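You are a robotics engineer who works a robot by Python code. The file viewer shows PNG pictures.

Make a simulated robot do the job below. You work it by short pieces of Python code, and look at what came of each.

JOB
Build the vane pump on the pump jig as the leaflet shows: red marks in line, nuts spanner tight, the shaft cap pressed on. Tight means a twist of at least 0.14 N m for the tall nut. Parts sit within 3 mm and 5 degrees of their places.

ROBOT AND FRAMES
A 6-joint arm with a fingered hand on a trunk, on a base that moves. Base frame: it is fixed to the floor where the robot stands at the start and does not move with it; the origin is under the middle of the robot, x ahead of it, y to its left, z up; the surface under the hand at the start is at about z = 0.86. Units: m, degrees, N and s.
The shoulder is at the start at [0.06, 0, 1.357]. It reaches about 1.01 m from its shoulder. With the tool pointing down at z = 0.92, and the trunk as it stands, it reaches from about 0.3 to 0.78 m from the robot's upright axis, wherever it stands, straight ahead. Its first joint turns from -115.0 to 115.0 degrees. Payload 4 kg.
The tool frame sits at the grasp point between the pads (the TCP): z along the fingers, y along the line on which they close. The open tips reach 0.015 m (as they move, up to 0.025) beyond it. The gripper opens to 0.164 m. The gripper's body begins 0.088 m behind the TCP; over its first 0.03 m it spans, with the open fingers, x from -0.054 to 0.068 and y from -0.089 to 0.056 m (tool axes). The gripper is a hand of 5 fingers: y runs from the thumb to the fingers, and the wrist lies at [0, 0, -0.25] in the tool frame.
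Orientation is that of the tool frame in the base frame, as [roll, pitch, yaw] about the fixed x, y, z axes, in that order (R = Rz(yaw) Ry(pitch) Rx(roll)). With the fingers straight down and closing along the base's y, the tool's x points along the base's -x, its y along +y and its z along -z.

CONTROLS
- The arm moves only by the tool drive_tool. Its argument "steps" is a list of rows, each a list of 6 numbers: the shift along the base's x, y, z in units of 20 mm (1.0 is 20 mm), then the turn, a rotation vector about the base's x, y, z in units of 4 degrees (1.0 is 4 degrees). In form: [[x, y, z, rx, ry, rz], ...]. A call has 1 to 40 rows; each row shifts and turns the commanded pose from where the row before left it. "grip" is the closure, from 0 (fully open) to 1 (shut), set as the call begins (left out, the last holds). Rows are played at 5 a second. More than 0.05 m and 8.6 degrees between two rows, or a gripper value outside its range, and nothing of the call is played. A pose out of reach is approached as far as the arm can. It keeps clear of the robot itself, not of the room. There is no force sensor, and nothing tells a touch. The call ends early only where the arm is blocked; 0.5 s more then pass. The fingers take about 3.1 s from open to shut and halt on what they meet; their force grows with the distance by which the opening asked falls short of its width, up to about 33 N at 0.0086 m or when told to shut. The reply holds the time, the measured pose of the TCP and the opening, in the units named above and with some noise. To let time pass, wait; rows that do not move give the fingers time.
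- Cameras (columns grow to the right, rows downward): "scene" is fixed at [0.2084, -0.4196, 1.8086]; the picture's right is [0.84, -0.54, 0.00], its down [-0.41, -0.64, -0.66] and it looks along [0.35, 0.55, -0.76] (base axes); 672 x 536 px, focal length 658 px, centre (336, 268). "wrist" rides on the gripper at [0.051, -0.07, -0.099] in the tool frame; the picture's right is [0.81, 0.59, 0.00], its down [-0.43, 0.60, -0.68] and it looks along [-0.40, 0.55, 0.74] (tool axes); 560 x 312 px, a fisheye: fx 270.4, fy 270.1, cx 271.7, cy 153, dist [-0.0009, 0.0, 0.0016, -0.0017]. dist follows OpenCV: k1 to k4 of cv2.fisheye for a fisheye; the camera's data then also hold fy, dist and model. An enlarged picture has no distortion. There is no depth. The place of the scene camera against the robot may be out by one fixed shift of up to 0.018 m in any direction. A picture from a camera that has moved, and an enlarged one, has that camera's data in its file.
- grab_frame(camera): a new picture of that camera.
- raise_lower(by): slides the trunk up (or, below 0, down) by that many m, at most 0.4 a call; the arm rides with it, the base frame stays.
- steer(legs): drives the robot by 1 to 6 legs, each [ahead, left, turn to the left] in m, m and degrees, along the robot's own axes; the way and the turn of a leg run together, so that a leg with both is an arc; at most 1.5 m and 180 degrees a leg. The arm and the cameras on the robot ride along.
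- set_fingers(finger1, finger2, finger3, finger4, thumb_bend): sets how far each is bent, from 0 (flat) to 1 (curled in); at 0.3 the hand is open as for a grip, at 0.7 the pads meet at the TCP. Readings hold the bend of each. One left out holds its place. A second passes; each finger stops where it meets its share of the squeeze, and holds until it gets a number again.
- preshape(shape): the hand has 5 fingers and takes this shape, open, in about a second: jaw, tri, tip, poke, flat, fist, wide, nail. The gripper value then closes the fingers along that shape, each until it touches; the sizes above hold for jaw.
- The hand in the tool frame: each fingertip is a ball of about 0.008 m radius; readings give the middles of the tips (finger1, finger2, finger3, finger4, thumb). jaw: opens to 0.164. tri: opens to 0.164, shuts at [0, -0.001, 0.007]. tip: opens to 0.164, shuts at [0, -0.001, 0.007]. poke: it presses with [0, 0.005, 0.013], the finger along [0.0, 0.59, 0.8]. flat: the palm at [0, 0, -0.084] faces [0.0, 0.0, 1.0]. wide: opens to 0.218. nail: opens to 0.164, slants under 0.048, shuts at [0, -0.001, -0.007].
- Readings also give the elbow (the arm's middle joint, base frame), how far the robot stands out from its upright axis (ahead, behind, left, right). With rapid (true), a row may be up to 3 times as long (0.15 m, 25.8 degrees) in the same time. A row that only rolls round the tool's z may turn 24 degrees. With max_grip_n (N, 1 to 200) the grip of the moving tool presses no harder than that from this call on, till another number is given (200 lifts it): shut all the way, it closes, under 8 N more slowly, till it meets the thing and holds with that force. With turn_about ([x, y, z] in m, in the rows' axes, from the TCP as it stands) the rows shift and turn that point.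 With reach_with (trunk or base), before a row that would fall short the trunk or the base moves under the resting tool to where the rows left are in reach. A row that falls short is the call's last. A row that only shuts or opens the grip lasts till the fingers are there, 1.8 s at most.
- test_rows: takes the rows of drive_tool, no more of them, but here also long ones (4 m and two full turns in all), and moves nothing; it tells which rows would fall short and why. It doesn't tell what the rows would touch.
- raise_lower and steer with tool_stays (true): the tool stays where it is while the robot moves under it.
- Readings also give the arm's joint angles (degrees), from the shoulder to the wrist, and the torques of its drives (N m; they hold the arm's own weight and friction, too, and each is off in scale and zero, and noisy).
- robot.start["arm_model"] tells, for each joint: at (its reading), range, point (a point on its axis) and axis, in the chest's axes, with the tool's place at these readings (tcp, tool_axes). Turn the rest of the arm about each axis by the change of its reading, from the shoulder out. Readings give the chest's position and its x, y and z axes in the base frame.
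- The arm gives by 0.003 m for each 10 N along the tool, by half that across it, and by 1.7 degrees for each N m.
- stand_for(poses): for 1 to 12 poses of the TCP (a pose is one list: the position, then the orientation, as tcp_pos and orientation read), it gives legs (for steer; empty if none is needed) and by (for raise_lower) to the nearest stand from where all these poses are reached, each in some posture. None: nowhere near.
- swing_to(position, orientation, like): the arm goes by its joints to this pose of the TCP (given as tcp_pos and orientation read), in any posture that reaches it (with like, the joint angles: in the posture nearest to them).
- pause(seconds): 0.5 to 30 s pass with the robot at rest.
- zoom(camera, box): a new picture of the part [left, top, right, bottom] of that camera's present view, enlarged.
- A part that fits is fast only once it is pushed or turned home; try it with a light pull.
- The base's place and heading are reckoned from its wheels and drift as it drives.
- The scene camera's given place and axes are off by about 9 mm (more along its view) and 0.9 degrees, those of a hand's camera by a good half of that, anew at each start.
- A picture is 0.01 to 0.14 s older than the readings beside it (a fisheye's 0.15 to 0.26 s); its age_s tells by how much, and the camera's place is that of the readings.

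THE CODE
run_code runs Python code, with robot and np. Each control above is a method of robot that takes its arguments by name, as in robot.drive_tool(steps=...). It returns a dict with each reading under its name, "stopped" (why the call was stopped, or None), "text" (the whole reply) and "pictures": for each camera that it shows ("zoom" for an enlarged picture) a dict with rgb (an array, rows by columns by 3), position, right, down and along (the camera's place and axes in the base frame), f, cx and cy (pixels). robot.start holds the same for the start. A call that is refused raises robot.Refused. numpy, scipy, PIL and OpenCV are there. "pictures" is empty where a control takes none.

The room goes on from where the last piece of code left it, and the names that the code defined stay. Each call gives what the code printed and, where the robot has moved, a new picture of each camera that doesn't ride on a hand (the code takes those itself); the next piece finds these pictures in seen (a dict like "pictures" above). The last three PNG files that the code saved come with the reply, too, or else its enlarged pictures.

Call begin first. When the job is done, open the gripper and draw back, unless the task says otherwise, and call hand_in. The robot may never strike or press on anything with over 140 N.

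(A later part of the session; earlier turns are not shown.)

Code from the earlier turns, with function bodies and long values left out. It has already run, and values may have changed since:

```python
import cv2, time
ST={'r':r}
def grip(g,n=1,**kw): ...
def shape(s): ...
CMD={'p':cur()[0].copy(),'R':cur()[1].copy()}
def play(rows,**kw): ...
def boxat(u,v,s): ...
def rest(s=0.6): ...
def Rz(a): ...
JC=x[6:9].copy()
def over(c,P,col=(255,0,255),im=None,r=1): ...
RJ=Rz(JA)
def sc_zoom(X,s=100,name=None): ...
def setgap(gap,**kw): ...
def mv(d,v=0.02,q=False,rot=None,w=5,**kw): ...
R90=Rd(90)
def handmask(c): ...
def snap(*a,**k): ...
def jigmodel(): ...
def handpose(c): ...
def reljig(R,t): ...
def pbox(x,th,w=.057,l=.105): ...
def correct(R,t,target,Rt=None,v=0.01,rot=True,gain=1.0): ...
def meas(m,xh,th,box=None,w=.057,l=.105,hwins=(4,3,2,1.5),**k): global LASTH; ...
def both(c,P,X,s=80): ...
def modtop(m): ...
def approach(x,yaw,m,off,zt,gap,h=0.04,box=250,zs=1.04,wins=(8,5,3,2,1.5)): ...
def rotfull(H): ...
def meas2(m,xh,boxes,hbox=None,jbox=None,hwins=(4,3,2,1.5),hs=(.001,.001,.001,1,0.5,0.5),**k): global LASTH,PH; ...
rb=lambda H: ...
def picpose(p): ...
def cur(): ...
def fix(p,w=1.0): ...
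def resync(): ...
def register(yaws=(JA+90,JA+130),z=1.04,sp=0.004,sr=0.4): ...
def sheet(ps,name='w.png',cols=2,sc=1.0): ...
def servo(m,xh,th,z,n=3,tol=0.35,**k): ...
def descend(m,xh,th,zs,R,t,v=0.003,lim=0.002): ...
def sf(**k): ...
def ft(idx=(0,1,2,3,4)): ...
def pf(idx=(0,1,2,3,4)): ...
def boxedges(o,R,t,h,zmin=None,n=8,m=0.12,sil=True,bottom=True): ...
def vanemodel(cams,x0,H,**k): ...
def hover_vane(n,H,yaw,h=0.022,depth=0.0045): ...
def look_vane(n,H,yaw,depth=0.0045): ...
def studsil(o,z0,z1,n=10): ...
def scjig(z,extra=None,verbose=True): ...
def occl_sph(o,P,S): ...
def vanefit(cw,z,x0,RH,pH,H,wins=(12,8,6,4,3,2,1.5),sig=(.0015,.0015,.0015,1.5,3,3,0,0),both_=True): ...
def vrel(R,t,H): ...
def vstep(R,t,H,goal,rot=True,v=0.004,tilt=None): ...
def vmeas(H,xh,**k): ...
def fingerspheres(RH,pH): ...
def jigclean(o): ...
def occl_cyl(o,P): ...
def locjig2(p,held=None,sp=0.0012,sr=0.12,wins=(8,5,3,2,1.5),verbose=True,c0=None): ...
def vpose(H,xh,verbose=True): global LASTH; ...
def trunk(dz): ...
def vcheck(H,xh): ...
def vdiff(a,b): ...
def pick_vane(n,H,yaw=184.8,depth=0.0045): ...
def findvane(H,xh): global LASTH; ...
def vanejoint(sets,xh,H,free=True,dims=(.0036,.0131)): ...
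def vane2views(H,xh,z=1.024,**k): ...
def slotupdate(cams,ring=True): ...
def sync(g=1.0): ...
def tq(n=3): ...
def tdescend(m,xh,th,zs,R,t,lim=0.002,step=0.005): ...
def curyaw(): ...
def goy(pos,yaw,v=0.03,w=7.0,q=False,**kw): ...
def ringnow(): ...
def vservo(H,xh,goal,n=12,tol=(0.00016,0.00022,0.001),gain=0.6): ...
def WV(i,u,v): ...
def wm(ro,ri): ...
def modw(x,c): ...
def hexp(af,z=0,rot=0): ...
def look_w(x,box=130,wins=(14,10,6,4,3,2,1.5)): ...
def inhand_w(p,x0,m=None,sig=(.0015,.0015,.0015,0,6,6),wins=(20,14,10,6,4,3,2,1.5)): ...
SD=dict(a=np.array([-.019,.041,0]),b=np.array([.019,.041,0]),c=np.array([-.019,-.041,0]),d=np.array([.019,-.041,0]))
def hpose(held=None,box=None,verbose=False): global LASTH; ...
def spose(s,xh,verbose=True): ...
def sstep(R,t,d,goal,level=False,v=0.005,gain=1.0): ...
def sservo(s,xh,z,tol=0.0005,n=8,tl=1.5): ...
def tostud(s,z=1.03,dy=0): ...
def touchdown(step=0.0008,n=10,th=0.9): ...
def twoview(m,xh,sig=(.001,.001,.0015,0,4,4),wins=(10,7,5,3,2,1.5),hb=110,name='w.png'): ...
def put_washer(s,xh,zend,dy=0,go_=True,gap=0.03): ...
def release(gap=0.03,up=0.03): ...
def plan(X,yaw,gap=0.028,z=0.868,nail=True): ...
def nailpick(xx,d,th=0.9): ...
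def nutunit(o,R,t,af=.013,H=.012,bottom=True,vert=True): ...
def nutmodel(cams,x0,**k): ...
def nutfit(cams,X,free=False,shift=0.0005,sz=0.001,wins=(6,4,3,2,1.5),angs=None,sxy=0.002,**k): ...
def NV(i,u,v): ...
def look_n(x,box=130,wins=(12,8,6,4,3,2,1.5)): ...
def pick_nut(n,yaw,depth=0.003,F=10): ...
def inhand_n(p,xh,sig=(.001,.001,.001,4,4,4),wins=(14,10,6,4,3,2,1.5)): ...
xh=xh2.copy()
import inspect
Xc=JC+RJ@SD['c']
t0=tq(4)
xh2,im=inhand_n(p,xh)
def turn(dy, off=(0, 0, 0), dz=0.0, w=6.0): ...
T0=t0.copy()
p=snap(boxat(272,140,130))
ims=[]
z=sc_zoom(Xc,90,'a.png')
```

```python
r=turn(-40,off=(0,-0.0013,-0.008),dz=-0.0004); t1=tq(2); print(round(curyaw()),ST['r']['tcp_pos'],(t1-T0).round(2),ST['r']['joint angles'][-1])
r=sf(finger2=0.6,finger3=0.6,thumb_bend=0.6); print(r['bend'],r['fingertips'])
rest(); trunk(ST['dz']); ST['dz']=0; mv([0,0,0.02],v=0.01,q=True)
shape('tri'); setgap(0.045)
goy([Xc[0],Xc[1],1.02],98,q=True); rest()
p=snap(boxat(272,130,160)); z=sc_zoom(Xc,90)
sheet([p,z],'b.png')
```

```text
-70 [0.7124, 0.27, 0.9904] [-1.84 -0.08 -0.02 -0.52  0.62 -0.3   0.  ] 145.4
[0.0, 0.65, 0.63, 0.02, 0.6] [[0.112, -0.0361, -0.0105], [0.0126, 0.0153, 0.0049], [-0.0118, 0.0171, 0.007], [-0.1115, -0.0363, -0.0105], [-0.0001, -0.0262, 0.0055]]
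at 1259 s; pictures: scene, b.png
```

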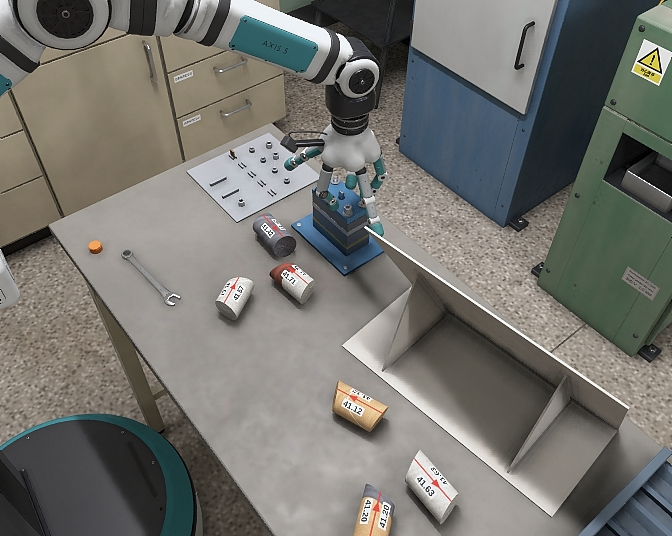

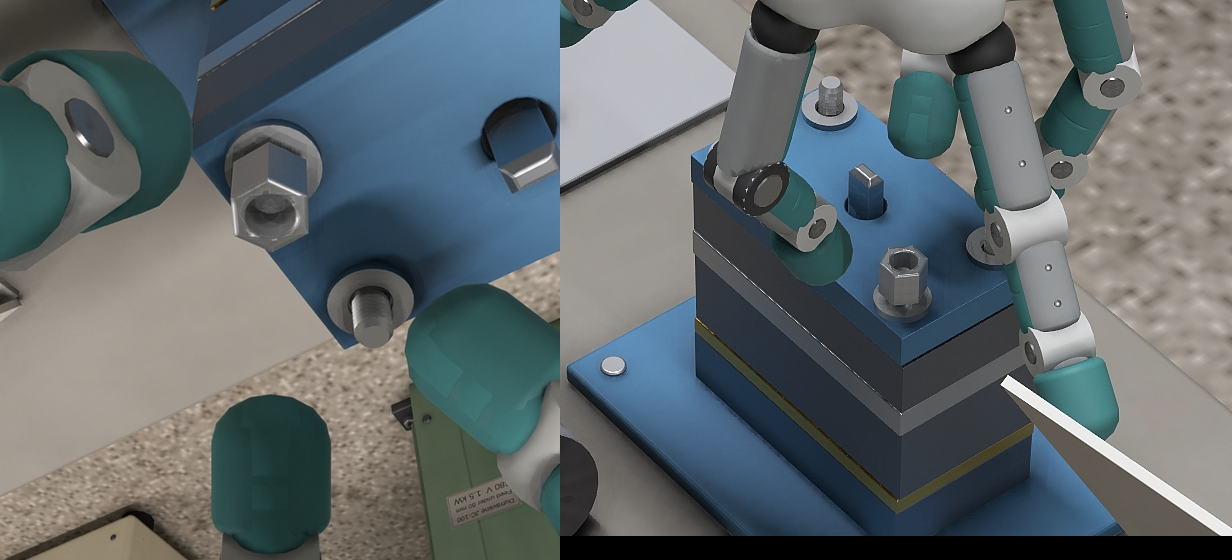

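```python
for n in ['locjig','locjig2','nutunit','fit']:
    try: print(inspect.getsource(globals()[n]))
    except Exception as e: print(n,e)
RH,pH=hpose(verbose=True); c=ST['cj']; print(pH-cur()[0])
pz=snap(boxat(272,130,130)); cw=dict(pz,position=c['position'],right=c['right'],down=c['down'],along=c['along'])
z=sc_zoom(Xc,90); z['hand']=cv2.erode(handmask(z),np.ones((5,5)))
for zz in [0.984,0.986,0.988]:
    x,inf,mod=nutfit([cw,z],np.r_[Xc[:2],zz],sxy=0.0005,sz=0.002,wins=(8,6,4,3,2,1.5)); print(x[:4],(x[:3]-Xc)*1000)
sheet([over(cw,mod(x,cw)[0],r=0.7),over(z,mod(x,z)[0],r=0.5)],'b.png')
```

```text
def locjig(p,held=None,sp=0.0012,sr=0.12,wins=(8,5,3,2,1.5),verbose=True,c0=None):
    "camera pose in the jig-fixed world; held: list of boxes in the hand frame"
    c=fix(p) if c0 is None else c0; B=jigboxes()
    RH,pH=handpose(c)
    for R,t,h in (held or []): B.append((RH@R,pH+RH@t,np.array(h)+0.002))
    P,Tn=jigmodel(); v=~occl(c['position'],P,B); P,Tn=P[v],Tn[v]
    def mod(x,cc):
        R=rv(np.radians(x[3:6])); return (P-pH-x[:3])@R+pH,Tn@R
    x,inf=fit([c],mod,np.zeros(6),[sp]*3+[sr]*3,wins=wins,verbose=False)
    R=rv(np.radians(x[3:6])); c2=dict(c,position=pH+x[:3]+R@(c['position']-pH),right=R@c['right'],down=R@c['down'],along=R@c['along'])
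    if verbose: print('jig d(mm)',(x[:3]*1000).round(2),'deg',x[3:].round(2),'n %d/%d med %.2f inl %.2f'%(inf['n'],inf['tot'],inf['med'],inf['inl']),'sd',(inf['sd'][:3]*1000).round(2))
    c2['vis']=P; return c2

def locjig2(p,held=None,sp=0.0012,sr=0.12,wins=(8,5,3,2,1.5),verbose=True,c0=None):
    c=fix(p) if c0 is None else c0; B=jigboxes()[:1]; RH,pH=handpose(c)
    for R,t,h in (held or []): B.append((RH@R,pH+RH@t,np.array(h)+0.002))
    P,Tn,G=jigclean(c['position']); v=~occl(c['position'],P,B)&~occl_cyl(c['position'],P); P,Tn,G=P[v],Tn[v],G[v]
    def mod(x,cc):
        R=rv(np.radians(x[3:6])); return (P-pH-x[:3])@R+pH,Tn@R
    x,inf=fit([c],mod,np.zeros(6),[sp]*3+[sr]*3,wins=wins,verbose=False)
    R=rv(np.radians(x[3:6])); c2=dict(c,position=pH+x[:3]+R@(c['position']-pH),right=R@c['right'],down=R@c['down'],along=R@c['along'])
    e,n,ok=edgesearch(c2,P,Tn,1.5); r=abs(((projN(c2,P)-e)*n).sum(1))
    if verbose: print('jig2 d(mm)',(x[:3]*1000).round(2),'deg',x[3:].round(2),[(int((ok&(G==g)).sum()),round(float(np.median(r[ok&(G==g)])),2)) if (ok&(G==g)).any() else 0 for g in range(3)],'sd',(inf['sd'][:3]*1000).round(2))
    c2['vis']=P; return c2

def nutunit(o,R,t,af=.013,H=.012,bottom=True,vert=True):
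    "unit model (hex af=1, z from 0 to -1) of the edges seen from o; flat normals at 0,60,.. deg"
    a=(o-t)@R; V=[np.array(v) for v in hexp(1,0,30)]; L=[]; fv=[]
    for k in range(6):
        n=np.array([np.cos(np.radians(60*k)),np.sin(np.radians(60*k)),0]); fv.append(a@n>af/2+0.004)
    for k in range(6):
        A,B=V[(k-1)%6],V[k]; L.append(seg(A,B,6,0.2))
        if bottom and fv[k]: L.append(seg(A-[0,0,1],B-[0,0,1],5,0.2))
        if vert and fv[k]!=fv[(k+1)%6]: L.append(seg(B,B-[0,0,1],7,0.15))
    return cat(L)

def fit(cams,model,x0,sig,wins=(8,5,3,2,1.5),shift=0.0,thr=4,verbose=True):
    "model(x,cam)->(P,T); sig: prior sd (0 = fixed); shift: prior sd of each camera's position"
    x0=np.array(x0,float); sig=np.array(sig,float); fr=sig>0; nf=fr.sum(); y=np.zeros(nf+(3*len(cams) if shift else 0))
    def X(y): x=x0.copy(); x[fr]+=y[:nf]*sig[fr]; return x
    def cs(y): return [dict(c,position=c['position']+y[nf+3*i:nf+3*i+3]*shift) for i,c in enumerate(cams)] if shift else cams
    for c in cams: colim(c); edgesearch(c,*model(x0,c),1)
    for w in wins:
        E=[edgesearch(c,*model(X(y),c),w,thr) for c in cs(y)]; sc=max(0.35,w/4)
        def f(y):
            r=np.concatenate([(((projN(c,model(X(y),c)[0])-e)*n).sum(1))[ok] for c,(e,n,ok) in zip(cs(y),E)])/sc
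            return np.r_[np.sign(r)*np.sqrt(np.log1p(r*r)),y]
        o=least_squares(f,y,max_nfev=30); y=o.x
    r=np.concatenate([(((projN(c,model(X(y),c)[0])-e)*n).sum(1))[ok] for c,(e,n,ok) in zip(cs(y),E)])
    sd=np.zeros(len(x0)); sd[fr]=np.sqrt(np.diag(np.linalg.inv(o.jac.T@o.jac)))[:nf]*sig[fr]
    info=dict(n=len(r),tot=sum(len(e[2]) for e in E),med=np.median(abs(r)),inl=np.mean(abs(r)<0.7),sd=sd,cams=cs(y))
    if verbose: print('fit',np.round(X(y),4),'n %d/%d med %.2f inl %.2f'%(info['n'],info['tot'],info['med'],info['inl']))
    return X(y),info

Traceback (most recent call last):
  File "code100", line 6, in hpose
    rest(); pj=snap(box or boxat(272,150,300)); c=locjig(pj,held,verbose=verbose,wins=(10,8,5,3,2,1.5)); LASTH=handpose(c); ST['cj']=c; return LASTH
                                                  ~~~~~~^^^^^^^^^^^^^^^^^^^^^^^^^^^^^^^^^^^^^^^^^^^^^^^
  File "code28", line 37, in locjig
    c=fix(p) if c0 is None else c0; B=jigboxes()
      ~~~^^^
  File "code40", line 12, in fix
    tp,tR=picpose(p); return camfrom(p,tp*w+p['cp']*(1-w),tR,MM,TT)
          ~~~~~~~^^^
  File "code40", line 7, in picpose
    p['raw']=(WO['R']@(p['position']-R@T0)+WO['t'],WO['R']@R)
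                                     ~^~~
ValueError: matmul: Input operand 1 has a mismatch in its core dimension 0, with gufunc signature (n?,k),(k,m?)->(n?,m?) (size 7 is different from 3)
at 1260 s; pictures: scene, 1888_zoom.png
```

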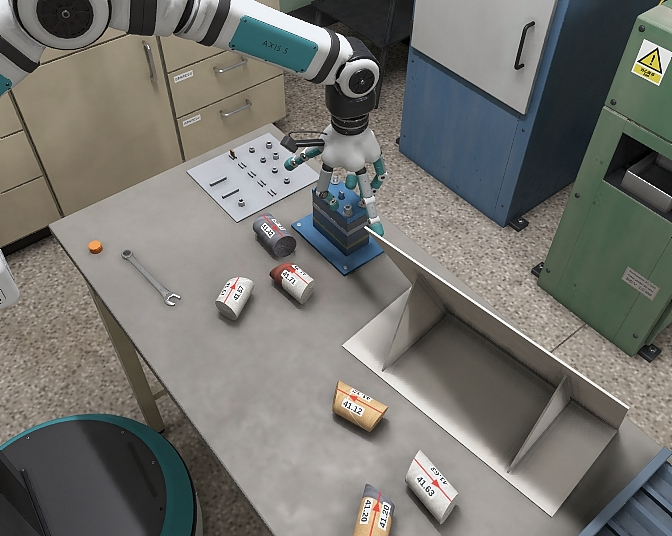

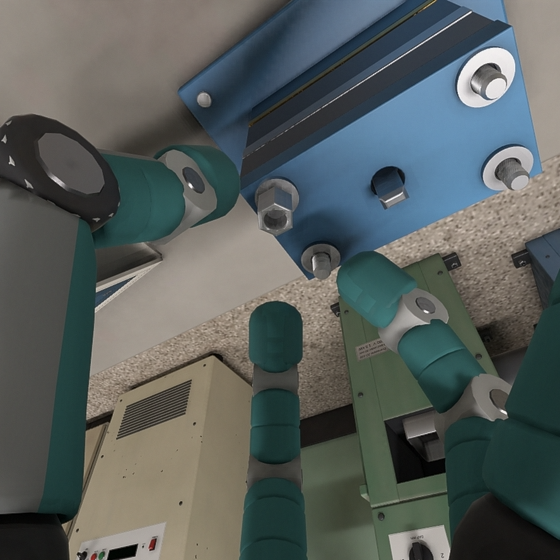

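```python
TQ0=T0.copy(); T0=np.array([0.051,-0.07,-0.099])
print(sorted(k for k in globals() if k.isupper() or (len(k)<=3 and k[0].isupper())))
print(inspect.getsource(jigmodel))
def measnut(s,z0=0.986,name='b.png'):
    X=JC+RJ@SD[s]
    RH,pH=hpose(verbose=False); c=ST['cj']
    pz=snap(boxat(272,130,130)); cw=dict(pz,position=c['position'],right=c['right'],down=c['down'],along=c['along'])
    z=sc_zoom(X,90); z['hand']=cv2.erode(handmask(z),np.ones((5,5))); best=None
    for zz in [z0-0.002,z0,z0+0.002]:
        x,inf,mod=nutfit([cw,z],np.r_[X[:2],zz],sxy=0.0005,sz=0.002,wins=(8,6,4,3,2,1.5))
        sc=inf['n']*inf['inl']
        if best is None or sc>best[0]: best=(sc,x,mod,inf)
    _,x,mod,inf=best; print('nut',s,((x[:3]-X)*1000).round(2),'ang %.1f'%(x[3]%60),'hand off',((pH-cur()[0])*1000).round(1))
    sheet([over(inf['cams'][0],mod(x,cw)[0],r=0.7),over(inf['cams'][1],mod(x,z)[0],r=0.5)],name); return x
xn=measnut('c')
```

```text
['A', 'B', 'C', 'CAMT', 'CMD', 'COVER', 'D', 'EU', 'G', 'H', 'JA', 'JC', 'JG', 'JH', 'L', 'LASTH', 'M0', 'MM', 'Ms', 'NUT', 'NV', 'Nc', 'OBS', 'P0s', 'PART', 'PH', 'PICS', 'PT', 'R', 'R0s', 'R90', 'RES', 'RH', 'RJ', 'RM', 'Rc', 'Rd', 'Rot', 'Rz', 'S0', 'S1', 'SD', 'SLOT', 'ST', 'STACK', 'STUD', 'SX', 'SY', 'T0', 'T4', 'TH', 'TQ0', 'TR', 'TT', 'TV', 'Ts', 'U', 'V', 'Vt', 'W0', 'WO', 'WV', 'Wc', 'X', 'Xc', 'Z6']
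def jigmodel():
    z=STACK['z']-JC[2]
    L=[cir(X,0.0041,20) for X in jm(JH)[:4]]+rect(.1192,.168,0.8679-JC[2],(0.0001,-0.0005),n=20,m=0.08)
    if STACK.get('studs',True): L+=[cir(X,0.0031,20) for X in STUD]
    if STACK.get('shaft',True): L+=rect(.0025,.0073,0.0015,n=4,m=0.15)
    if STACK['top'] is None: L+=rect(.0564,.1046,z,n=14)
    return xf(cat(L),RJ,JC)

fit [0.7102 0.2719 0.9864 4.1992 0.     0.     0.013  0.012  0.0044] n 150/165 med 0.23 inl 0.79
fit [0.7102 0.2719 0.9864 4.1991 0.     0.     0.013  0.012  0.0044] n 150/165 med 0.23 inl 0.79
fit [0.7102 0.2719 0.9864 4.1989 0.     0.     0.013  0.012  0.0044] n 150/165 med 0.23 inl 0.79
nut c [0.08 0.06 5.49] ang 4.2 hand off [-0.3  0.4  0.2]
at 1261 s; pictures: scene, b.png
```

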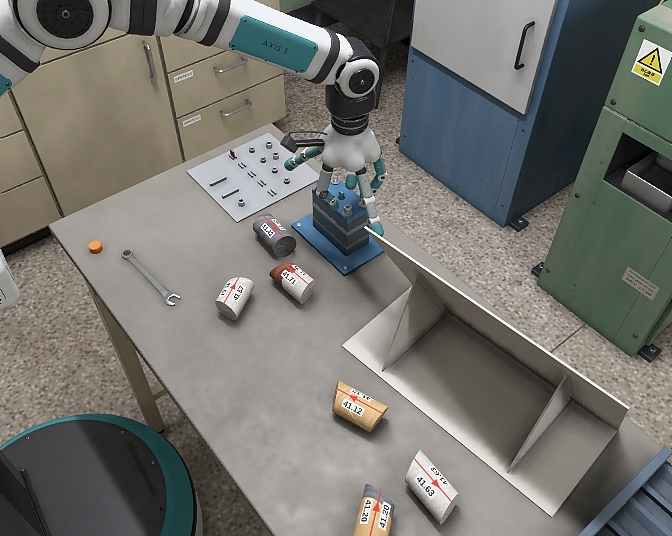

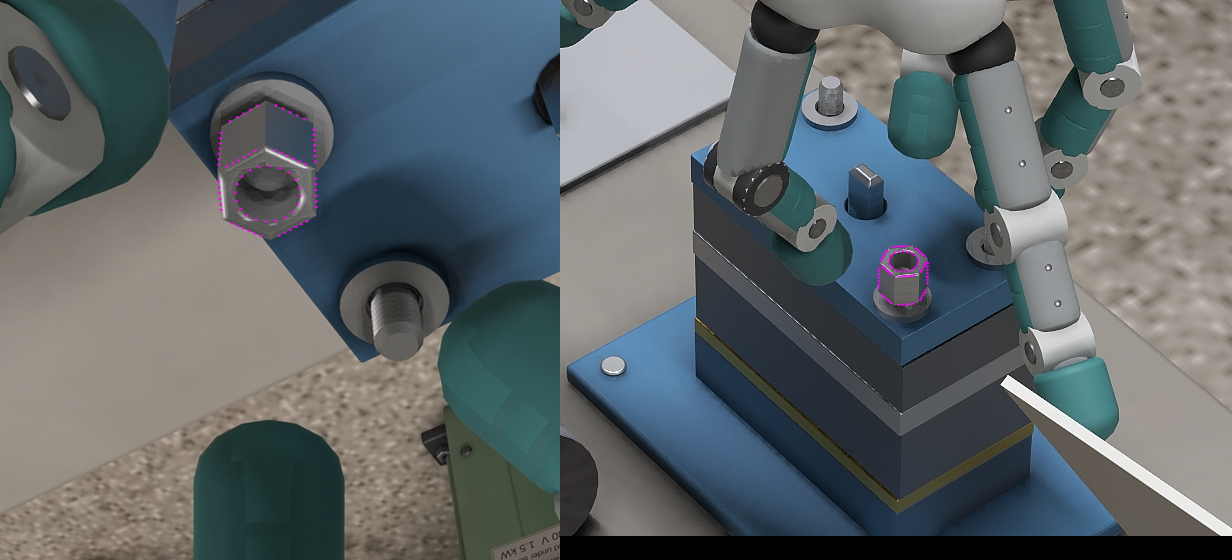

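```python
def center_on(s,ztop,ang,depth=0.003,verbose=True):
    X=JC+RJ@SD[s]; x=np.array([X[0],X[1],ztop,ang,0,0])
    for i in range(3):
        c,xx,pH,mod=look_n(x,wins=(12,8,6,4,3,2,1.5)); d=np.r_[xx[:2],xx[2]-depth+0.0062]-pH; print('  d',(d*1000).round(2),'ang %.1f'%xx[3])
        assert np.hypot(*d[:2])<0.005
        if np.hypot(*d[:2])<0.0007 and i>0: break
        if i<2: mv(np.r_[d[:2],d[2]+0.003 if i==0 else 0],v=0.005,q=True)
    return d,over(c,mod(xx,c)[0],r=0.6),xx
def approach(s,yaw,ztop):
    X=JC+RJ@SD[s]
    if CMD['p'][2]<1.012: mv([0,0,1.015-CMD['p'][2]],v=0.01,q=True)
    goy([X[0],X[1],1.015],yaw,q=True,w=8); setgap(0.032); goy([X[0],X[1],ztop+0.012],yaw,v=0.008,q=True)
approach('c',244.2,xn[2]); d,im,xx=center_on('c',xn[2],xn[3])
trunk(d[2]); ST['dz']=-d[2]; tb=tq(3)
r=grip(1.0,n=4,max_grip_n=10); rest(); print(r['finger_gap'],r['fingertips']); print((tq(2)-tb).round(2))
r=sf(finger1=0,finger4=0); r=sf(finger1=0,finger4=0); print(r['bend'],r['fingertips']); print((tq(2)-tb).round(2))
sheet([im,snap(boxat(272,140,130)),sc_zoom(Xc,90)],'b.png',cols=3)
```

```text
fit [0.7096 0.27   0.9861 4.2133 0.     0.    ] n 77/85 med 0.19 inl 0.92
  d [-0.14 -2.06 -9.99] ang 4.2
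fit [0.7102 0.2702 0.9866 4.3751 0.     0.    ] n 75/85 med 0.16 inl 0.97
  d [ 0.52 -0.16 -2.19] ang 4.4
0.0096 [[0.0945, -0.031, 0.0037], [0.0071, 0.0099, 0.0063], [-0.0072, 0.0104, 0.0072], [-0.0931, -0.0295, 0.0031], [0.0003, -0.0126, 0.0062]]
[-0.05 -1.38 -0.02 -0.99  0.02 -0.13  0.  ]
[0.09, 0.68, 0.68, 0.08, 0.67] [[0.11, -0.036, -0.0087], [0.0071, 0.0099, 0.0063], [-0.0085, 0.0105, 0.0071], [-0.1102, -0.036, -0.0097], [0.0003, -0.0126, 0.0062]]
[-0.35 -1.02 -0.03 -0.54  0.14 -0.06 -0.02]
at 1278 s; pictures: scene, b.png
```

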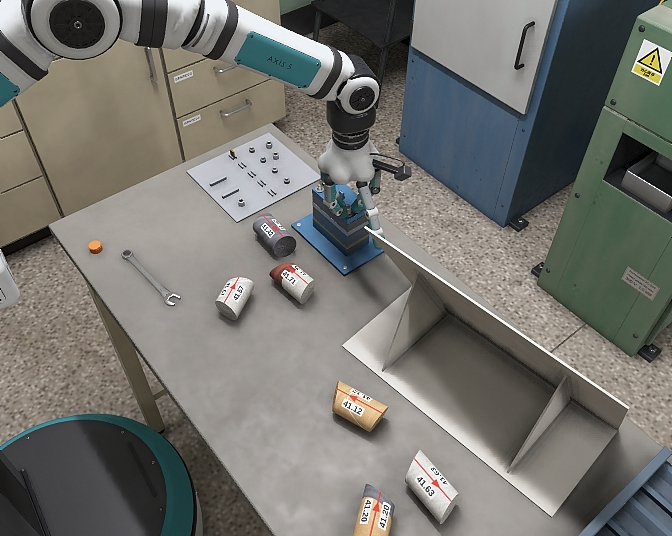

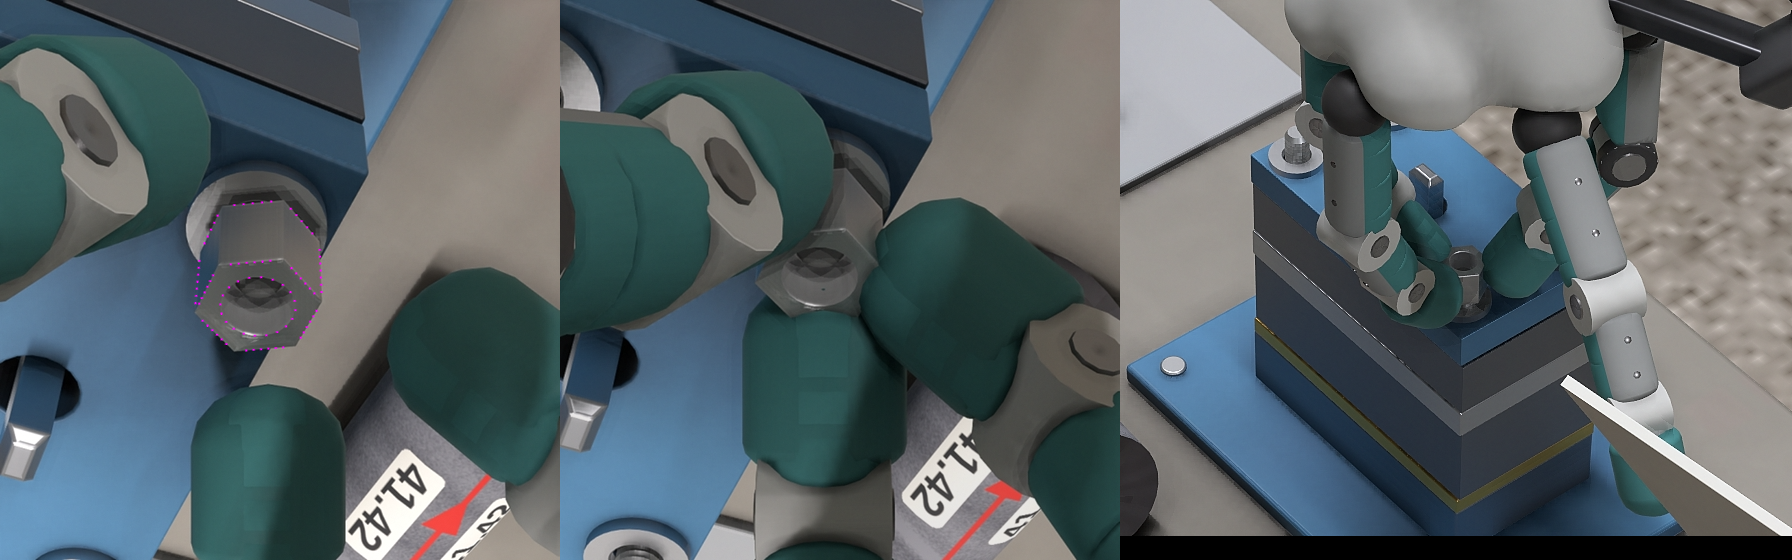

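```python
def spin(total=300,step=60,pitch=0.00125,th=0.07,tb=None):
    tb=tq(2) if tb is None else tb; done=0
    while done<total-1:
        st=min(step,total-done); r=turn(-st,dz=-pitch*st/360,w=7.5); done+=st; t1=tq(2)
        print('  turned',done,'yaw',round(curyaw()),ST['r']['tcp_pos'],(t1-tb).round(2),'J7',ST['r']['joint angles'][-1])
        if abs(t1[6]-tb[6])>th or r['stopped']: break
    return done
def letgo(up=0.02):
    sf(finger2=0.58,finger3=0.58,thumb_bend=0.6); rest(); trunk(ST['dz']); ST['dz']=0; mv([0,0,up],v=0.01,q=True); shape('tri'); setgap(0.032)
spin(300,tb=tb); p=snap(boxat(272,140,130)); letgo()
goy([Xc[0],Xc[1],1.02],98,q=True,w=8); xn=measnut('c',0.985); sheet([p],'a.png')
```

```text
turned 60 yaw 184 [0.7092, 0.2728, 0.99] [ 0.21 -1.16  0.05 -0.61 -0.08  0.1  -0.01] J7 -105.6
  turned 120 yaw 124 [0.7116, 0.2736, 0.9907] [ 1.16 -2.56 -0.1  -2.39 -0.3  -0.62  0.02] J7 -45.5
  turned 180 yaw 64 [0.7118, 0.2736, 0.9907] [ 1.9  -2.1  -0.12 -0.63 -0.52  0.42  0.02] J7 14.4
  turned 240 yaw 4 [0.7125, 0.2719, 0.9886] [ 1.81 -2.18 -0.12 -0.74 -0.48  0.38  0.02] J7 74.2
  turned 300 yaw -56 [0.712, 0.2714, 0.9888] [-0.12 -3.01 -0.12 -1.19  0.06  0.45  0.  ] J7 134.2
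fit [ 0.71    0.2719  0.9858 21.3629  0.      0.      0.013   0.012   0.0044] n 157/170 med 0.26 inl 0.76
fit [ 0.71    0.2718  0.9858 21.3642  0.      0.      0.013   0.012   0.0044] n 157/170 med 0.26 inl 0.76
fit [ 0.71    0.2718  0.9858 21.3646  0.      0.      0.013   0.012   0.0044] n 157/170 med 0.26 inl 0.76
nut c [-0.17 -0.02  4.93] ang 21.4 hand off [-1.4  1.   0.1]
at 1306 s; pictures: scene, b.png, a.png
```

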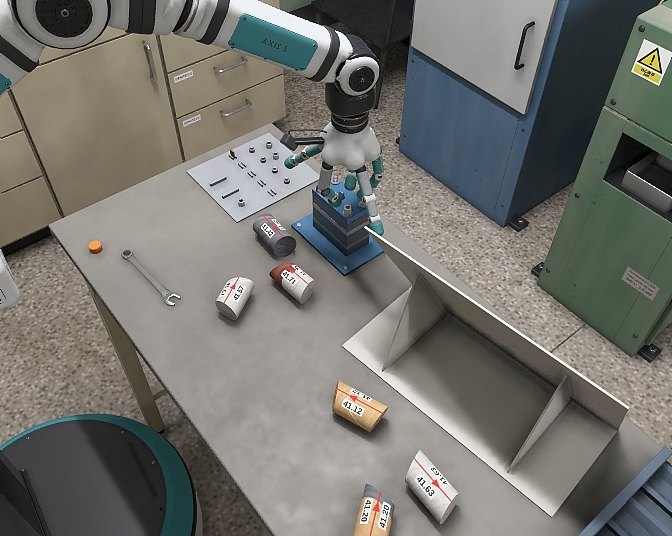

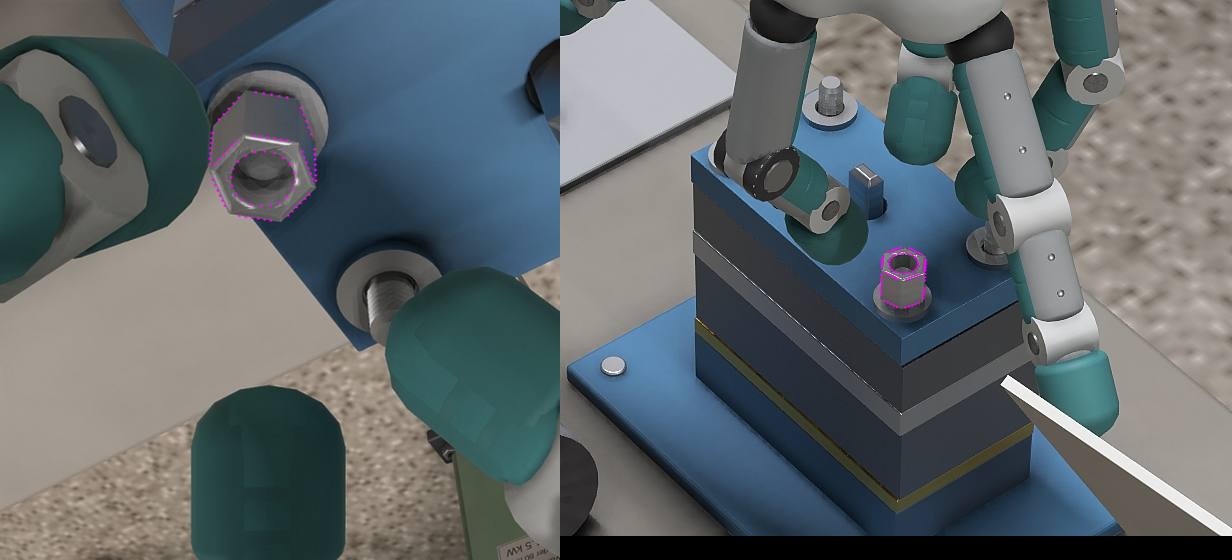

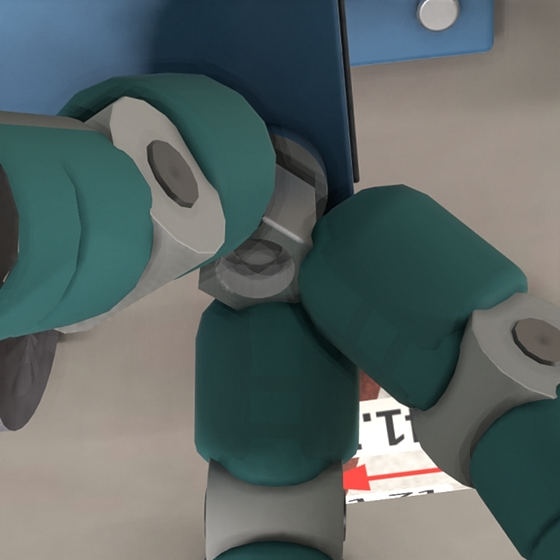

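```python
def vyaw(ang,ymax=247):
    y=ang+30-90
    while y<=ymax-60: y+=60
    while y>ymax: y-=60
    return y
def stroke(s,xn,ymax=247,yend=-75,F=10,depth=0.004,th=0.07):
    X=JC+RJ@SD[s]; y=vyaw(xn[3],ymax); approach(s,y,xn[2]); d,im,xx=center_on(s,xn[2],xn[3],depth=depth)
    trunk(d[2]); ST['dz']=-d[2]; tb=tq(2)
    r=grip(1.0,n=4,max_grip_n=F); g=r['finger_gap']; sf(finger1=0,finger4=0); r=sf(finger1=0,finger4=0); print(' gap',g,r['bend'])
    p0=snap(boxat(272,140,110)); done=spin(y-yend,step=70,tb=tb,th=th); p1=snap(boxat(272,140,110)); letgo()
    goy([X[0],X[1],1.02],98,q=True,w=8); x2=measnut(s,xn[2]-0.001); print(' STROKE',round(done),'sank %.2f'%((xn[2]-x2[2])*1000),'lag %.1f'%((x2[3]-xn[3]+done+30)%60-30))
    return x2,[p0,p1]
ims=[]
for k in range(2):
    xn,pp=stroke('c',xn); ims+=pp
sheet(ims,'a.png',cols=4,sc=0.7)
```

```text
fit [ 0.7103  0.2723  0.9852 21.1605  0.      0.    ] n 35/85 med 0.20 inl 0.80
  d [-1.65  0.58 -9.32] ang 21.2
fit [ 0.7092  0.271   0.9856 20.8925  0.      0.    ] n 81/85 med 0.15 inl 0.90
  d [ 1.07 -2.42 -3.73] ang 20.9
fit [ 0.7102  0.2707  0.9848 20.9364  0.      0.    ] n 82/85 med 0.12 inl 0.94
  d [-0.93 -0.29 -3.46] ang 20.9
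 gap 0.0108 [0.09, 0.68, 0.68, 0.07, 0.67]
  turned 70 yaw 131 [0.711, 0.2723, 0.9879] [ 0.54 -2.01  0.06 -1.58 -0.15 -0.34  0.  ] J7 -53.1
  turned 140 yaw 61 [0.7115, 0.2726, 0.9879] [ 0.98 -2.86  0.04 -2.27 -0.25 -0.6  -0.01] J7 17.3
  turned 210 yaw -9 [0.7113, 0.2724, 0.9878] [ 0.24 -1.9   0.06 -0.79 -0.01  0.19 -0.03] J7 86.7
  turned 276.36294285335805 yaw -75 [0.7116, 0.2717, 0.9875] [-1.18 -2.36 -0.04 -2.34  0.4  -0.72  0.02] J7 153.4
fit [ 0.7102  0.2719  0.9846 -0.8128  0.      0.      0.013   0.012   0.0044] n 144/165 med 0.26 inl 0.80
fit [ 0.7102  0.2719  0.9846 -0.8146  0.      0.      0.013   0.012   0.0044] n 144/165 med 0.26 inl 0.80
fit [ 0.7102  0.2718  0.9846 -0.8086  0.      0.      0.013   0.012   0.0044] n 144/165 med 0.26 inl 0.80
nut c [ 0.02 -0.01  3.66] ang 59.2 hand off [-0.1  2.9 -0.2]
 STROKE 276 sank 1.27 lag 14.2
fit [ 0.7086  0.2716  0.9846 -0.5596  0.      0.    ] n 79/85 med 0.19 inl 0.97
  d [  0.33  -2.77 -10.76] ang -0.6
fit [ 0.7102  0.2701  0.9852 -0.5852  0.      0.    ] n 83/85 med 0.13 inl 0.93
  d [-0.1  -0.15 -3.  ] ang -0.6
 gap 0.0101 [0.12, 0.68, 0.67, 0.1, 0.67]
  turned 70 yaw 169 [0.7105, 0.272, 0.9877] [ 0.6  -0.7  -0.08 -1.64 -0.22 -0.73  0.  ] J7 -90.5
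  turned 140 yaw 99 [0.7102, 0.2732, 0.986] [ 1.76 -1.64 -0.04 -1.2  -0.59 -0.33  0.  ] J7 -20.6
  turned 210 yaw 29 [0.7106, 0.2736, 0.986] [ 0.28 -1.2  -0.18 -0.21 -0.04  0.35  0.01] J7 49.1
  turned 280 yaw -41 [0.711, 0.2725, 0.9863] [ 0.02 -1.91 -0.11 -0.85  0.    0.17 -0.04] J7 119.2
  turned 314.18722033394056 yaw -75 [0.7108, 0.2725, 0.9863] [-1.62 -1.91 -0.13 -1.2   0.46 -0.17 -0.03] J7 153.2
fit [0.7101 0.2719 0.9835 0.7839 0.     0.     0.013  0.012  0.0044] n 141/165 med 0.27 inl 0.78
fit [0.7101 0.2719 0.9835 0.7846 0.     0.     0.013  0.012  0.0044] n 141/165 med 0.27 inl 0.78
fit [0.7101 0.2719 0.9836 0.7856 0.     0.     0.013  0.012  0.0044] n 141/165 med 0.26 inl 0.78
nut c [-0.01  0.02  2.63] ang 0.8 hand off [-0.5  1.5 -0.8]
 STROKE 314 sank 1.03 lag 15.8
at 1389 s; pictures: scene, b.png, a.png
```

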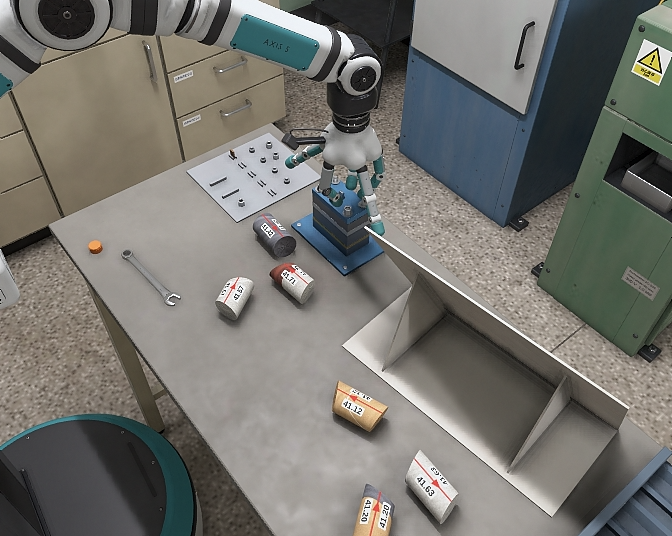

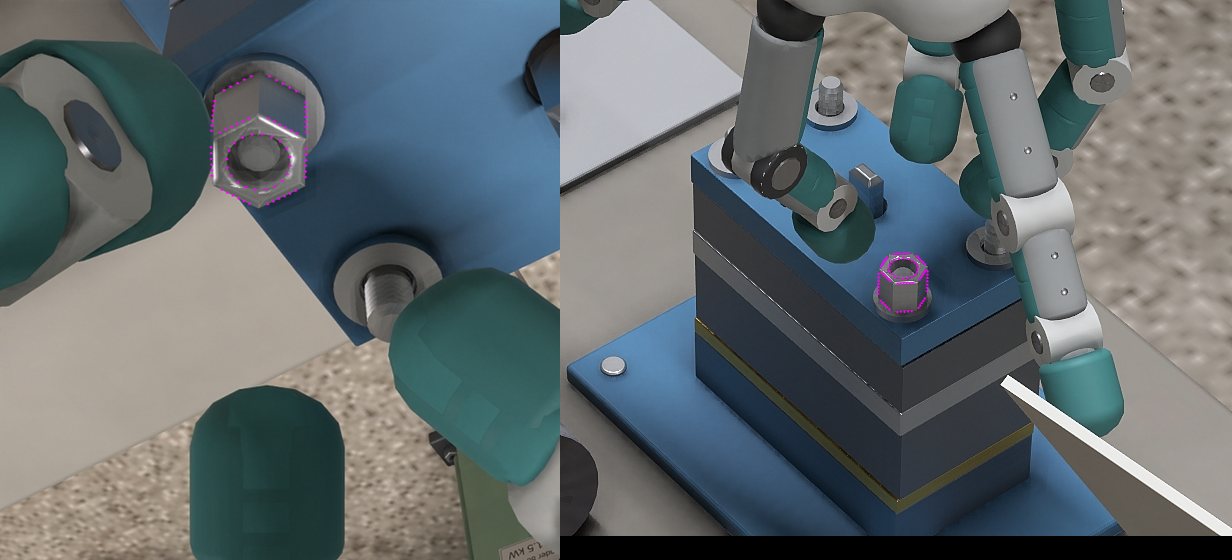

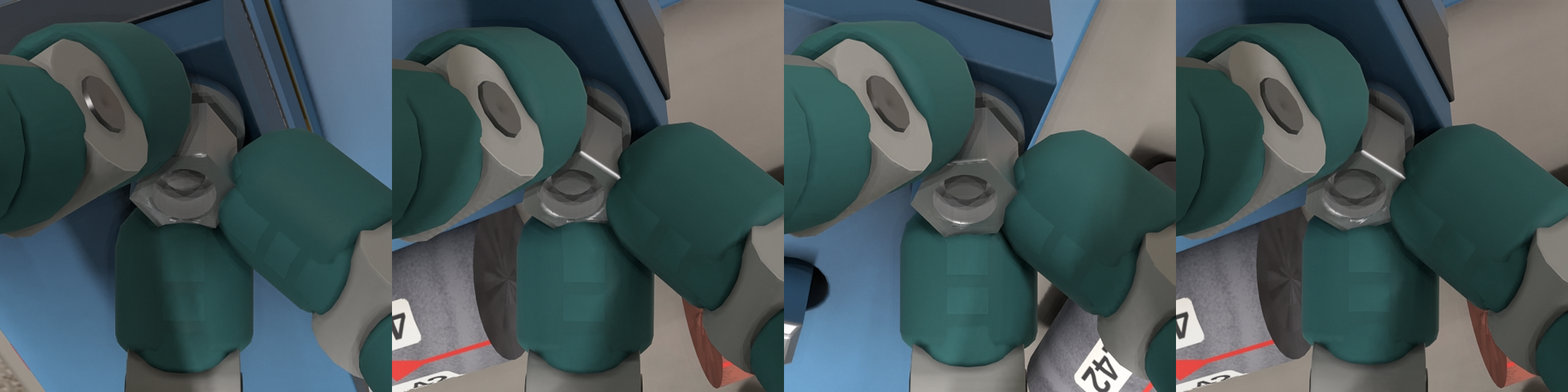

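```python
def stroke(s,xn,ymax=247,yend=-75,F=10,depth=0.004,th=0.07,step=70):
    X=JC+RJ@SD[s]; y=vyaw(xn[3],ymax); approach(s,y,xn[2]); d,im,xx=center_on(s,xn[2],xn[3],depth=depth)
    trunk(d[2]); ST['dz']=-d[2]; tb=tq(3)
    r=grip(1.0,n=4,max_grip_n=F); g=r['finger_gap']; sf(finger1=0,finger4=0); r=sf(finger1=0,finger4=0); print(' gap',g,r['bend'])
    p0=snap(boxat(272,140,110)); done=spin(y-yend,step=step,tb=tb,th=th); p1=snap(boxat(272,140,110)); letgo()
    goy([X[0],X[1],1.02],98,q=True,w=8); x2=measnut(s,xn[2]-0.001); print(' STROKE',round(done),'sank %.2f'%((xn[2]-x2[2])*1000),'lag %.1f'%((x2[3]-xn[3]+done+30)%60-30))
    return x2,[p0,p1]
xn,pp=stroke('c',xn,step=20,th=0.06,depth=0.0035)
sheet(pp,'a.png',cols=2,sc=0.7)
```

```text
fit [0.7103 0.2716 0.9834 0.4188 0.     0.    ] n 82/85 med 0.19 inl 0.91
  d [ 0.79 -2.9  -8.69] ang 0.4
fit [0.7098 0.2711 0.9822 0.8255 0.     0.    ] n 78/85 med 0.16 inl 0.94
  d [-0.28  0.39 -3.05] ang 0.8
 gap 0.01 [0.03, 0.68, 0.67, 0.21, 0.68]
  turned 20 yaw 221 [0.7097, 0.2716, 0.9863] [-0.68 -1.88 -0.11 -2.17  0.22 -0.66  0.01] J7 -142.4
  turned 40 yaw 201 [0.7094, 0.2714, 0.9862] [ 0.42 -1.88  0.05 -1.91 -0.15 -0.73  0.02] J7 -122.5
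  turned 60 yaw 181 [0.7104, 0.2719, 0.9862] [ 0.54 -2.17  0.03 -2.11 -0.14 -0.66  0.  ] J7 -102.5
  turned 80 yaw 161 [0.7105, 0.2724, 0.9861] [-0.42 -2.16 -0.15 -2.28  0.14 -0.78 -0.01] J7 -82.2
  turned 100 yaw 141 [0.7102, 0.2727, 0.9863] [ 0.44 -2.11  0.04 -2.07 -0.14 -0.72 -0.01] J7 -62.1
  turned 120 yaw 121 [0.7102, 0.2729, 0.9863] [ 0.71 -1.99  0.15 -2.06 -0.16 -0.74  0.  ] J7 -42.4
  turned 140 yaw 101 [0.7103, 0.2732, 0.9862] [ 0.82 -1.89 -0.04 -1.91 -0.2  -0.68  0.  ] J7 -22.3
  turned 160 yaw 81 [0.7112, 0.2735, 0.9854] [ 0.86 -2.27 -0.07 -1.91 -0.2  -0.72 -0.03] J7 -2.4
  turned 180 yaw 61 [0.7114, 0.2735, 0.9855] [ 1.02 -2.11  0.1  -2.04 -0.3  -0.57  0.  ] J7 17.8
  turned 200 yaw 41 [0.7114, 0.2731, 0.9853] [ 1.88 -1.31  0.01 -1.23 -0.56 -0.35  0.  ] J7 37.3
  turned 220 yaw 21 [0.7116, 0.2729, 0.9851] [ 1.78 -1.29 -0.01 -1.23 -0.52 -0.46  0.  ] J7 57.5
  turned 240 yaw 1 [0.7119, 0.272, 0.9856] [ 0.82 -1.17 -0.09 -1.18 -0.17 -0.46  0.  ] J7 77.4
  turned 260 yaw -19 [0.7115, 0.2716, 0.986] [ 1.86 -1.87 -0.17 -1.23 -0.48 -0.19  0.04] J7 97.3
  turned 280 yaw -39 [0.7115, 0.2716, 0.9862] [ 0.92 -1.71  0.18 -0.81 -0.12  0.04  0.05] J7 117.2
  turned 300 yaw -59 [0.7123, 0.2711, 0.9863] [-0.25 -1.33  0.09  0.3   0.14  0.63  0.  ] J7 137.1
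  turned 315.7839128205522 yaw -75 [0.7116, 0.2694, 0.9864] [-1.72 -0.89  0.1   0.21  0.56  0.62 -0.02] J7 153.0
fit [ 0.7103  0.2719  0.9826 53.3201  0.      0.      0.013   0.012   0.0044] n 153/165 med 0.24 inl 0.74
fit [ 0.7102  0.2719  0.9826 53.3223  0.      0.      0.013   0.012   0.0044] n 153/165 med 0.24 inl 0.74
fit [ 0.7102  0.2719  0.9826 -6.6813  0.      0.      0.013   0.012   0.0044] n 154/165 med 0.29 inl 0.71
nut c [0.12 0.05 1.65] ang 53.3 hand off [-1.1  1.3 -0.4]
 STROKE 316 sank 0.98 lag 8.3
at 1448 s; pictures: scene, b.png, a.png
```

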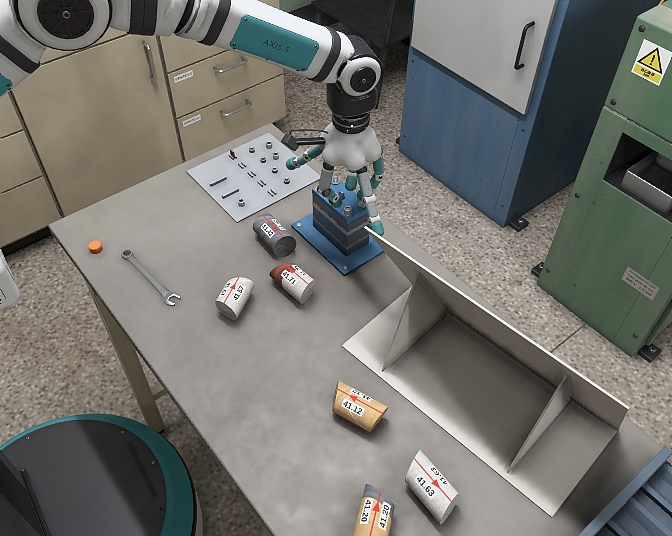

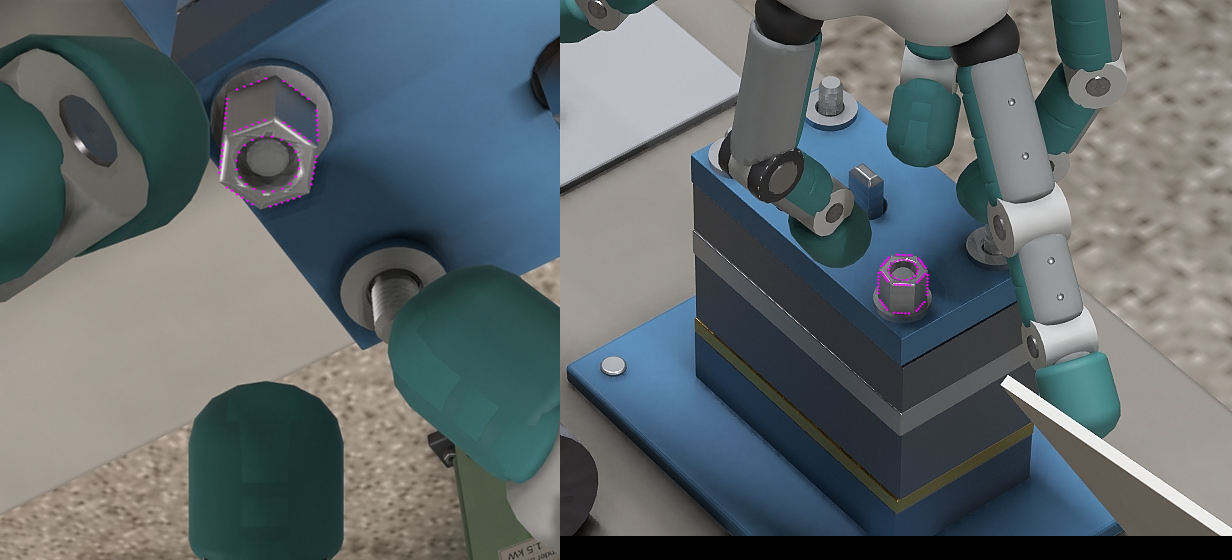

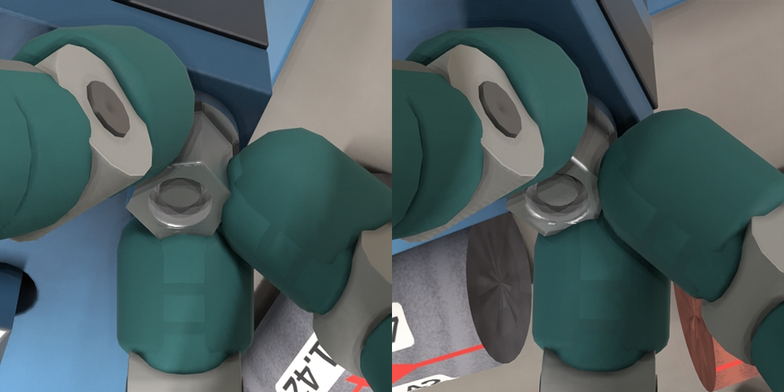

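```python
def teststroke(s,xn,ymax=160,n=5,st=10,F=10,depth=0.0035):
    X=JC+RJ@SD[s]; y=vyaw(xn[3],ymax); approach(s,y,xn[2]); d,im,xx=center_on(s,xn[2],xn[3],depth=depth)
    trunk(d[2]); ST['dz']=-d[2]; tb=tq(4)
    r=grip(1.0,n=4,max_grip_n=F); g=r['finger_gap']; sf(finger1=0,finger4=0); r=sf(finger1=0,finger4=0); print(' gap',g,r['bend'])
    pp=[snap(boxat(272,135,90))]
    for i in range(n):
        turn(-st,w=5); t1=tq(4); print(round(curyaw()),(t1-tb).round(2)); pp.append(snap(boxat(272,135,90)))
    letgo(); goy([X[0],X[1],1.02],98,q=True,w=8); x2=measnut(s,xn[2]); print(' turned %.1f of %d'%(-((x2[3]-xn[3]+50)%60-50),n*st))
    return x2,pp
xn,pp=teststroke('c',xn,n=4); sheet(pp,'a.png',cols=5,sc=0.7)
```

```text
fit [ 0.7098  0.2706  0.9823 53.0494  0.      0.    ] n 78/85 med 0.19 inl 0.92
  d [  1.05  -1.71 -10.07] ang 53.0
fit [ 0.7104  0.2717  0.982  53.1559  0.      0.    ] n 76/85 med 0.16 inl 0.92
  d [-0.16 -0.06 -2.55] ang 53.2
 gap 0.009 [0.19, 0.68, 0.67, 0.03, 0.67]
103 [ 1.24  0.38  0.05  0.94 -0.37  0.56  0.01]
93 [ 1.79  0.53 -0.03  1.04 -0.47  0.67  0.03]
83 [ 1.68  0.51  0.06  0.98 -0.44  0.69  0.06]
73 [ 1.6   0.58 -0.2   1.04 -0.39  0.7   0.07]
fit [ 0.7103  0.2719  0.9825 52.714   0.      0.      0.013   0.012   0.0044] n 159/170 med 0.23 inl 0.76
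fit [ 0.7103  0.2719  0.9825 52.7161  0.      0.      0.013   0.012   0.0044] n 159/170 med 0.24 inl 0.77
fit [ 0.7103  0.2719  0.9825 -7.2725  0.      0.      0.013   0.012   0.0044] n 158/170 med 0.29 inl 0.74
nut c [0.11 0.07 1.6 ] ang 52.7 hand off [-0.8  1.1 -0.8]
 turned 0.6 of 40
at 1479 s; pictures: scene, b.png, a.png
```

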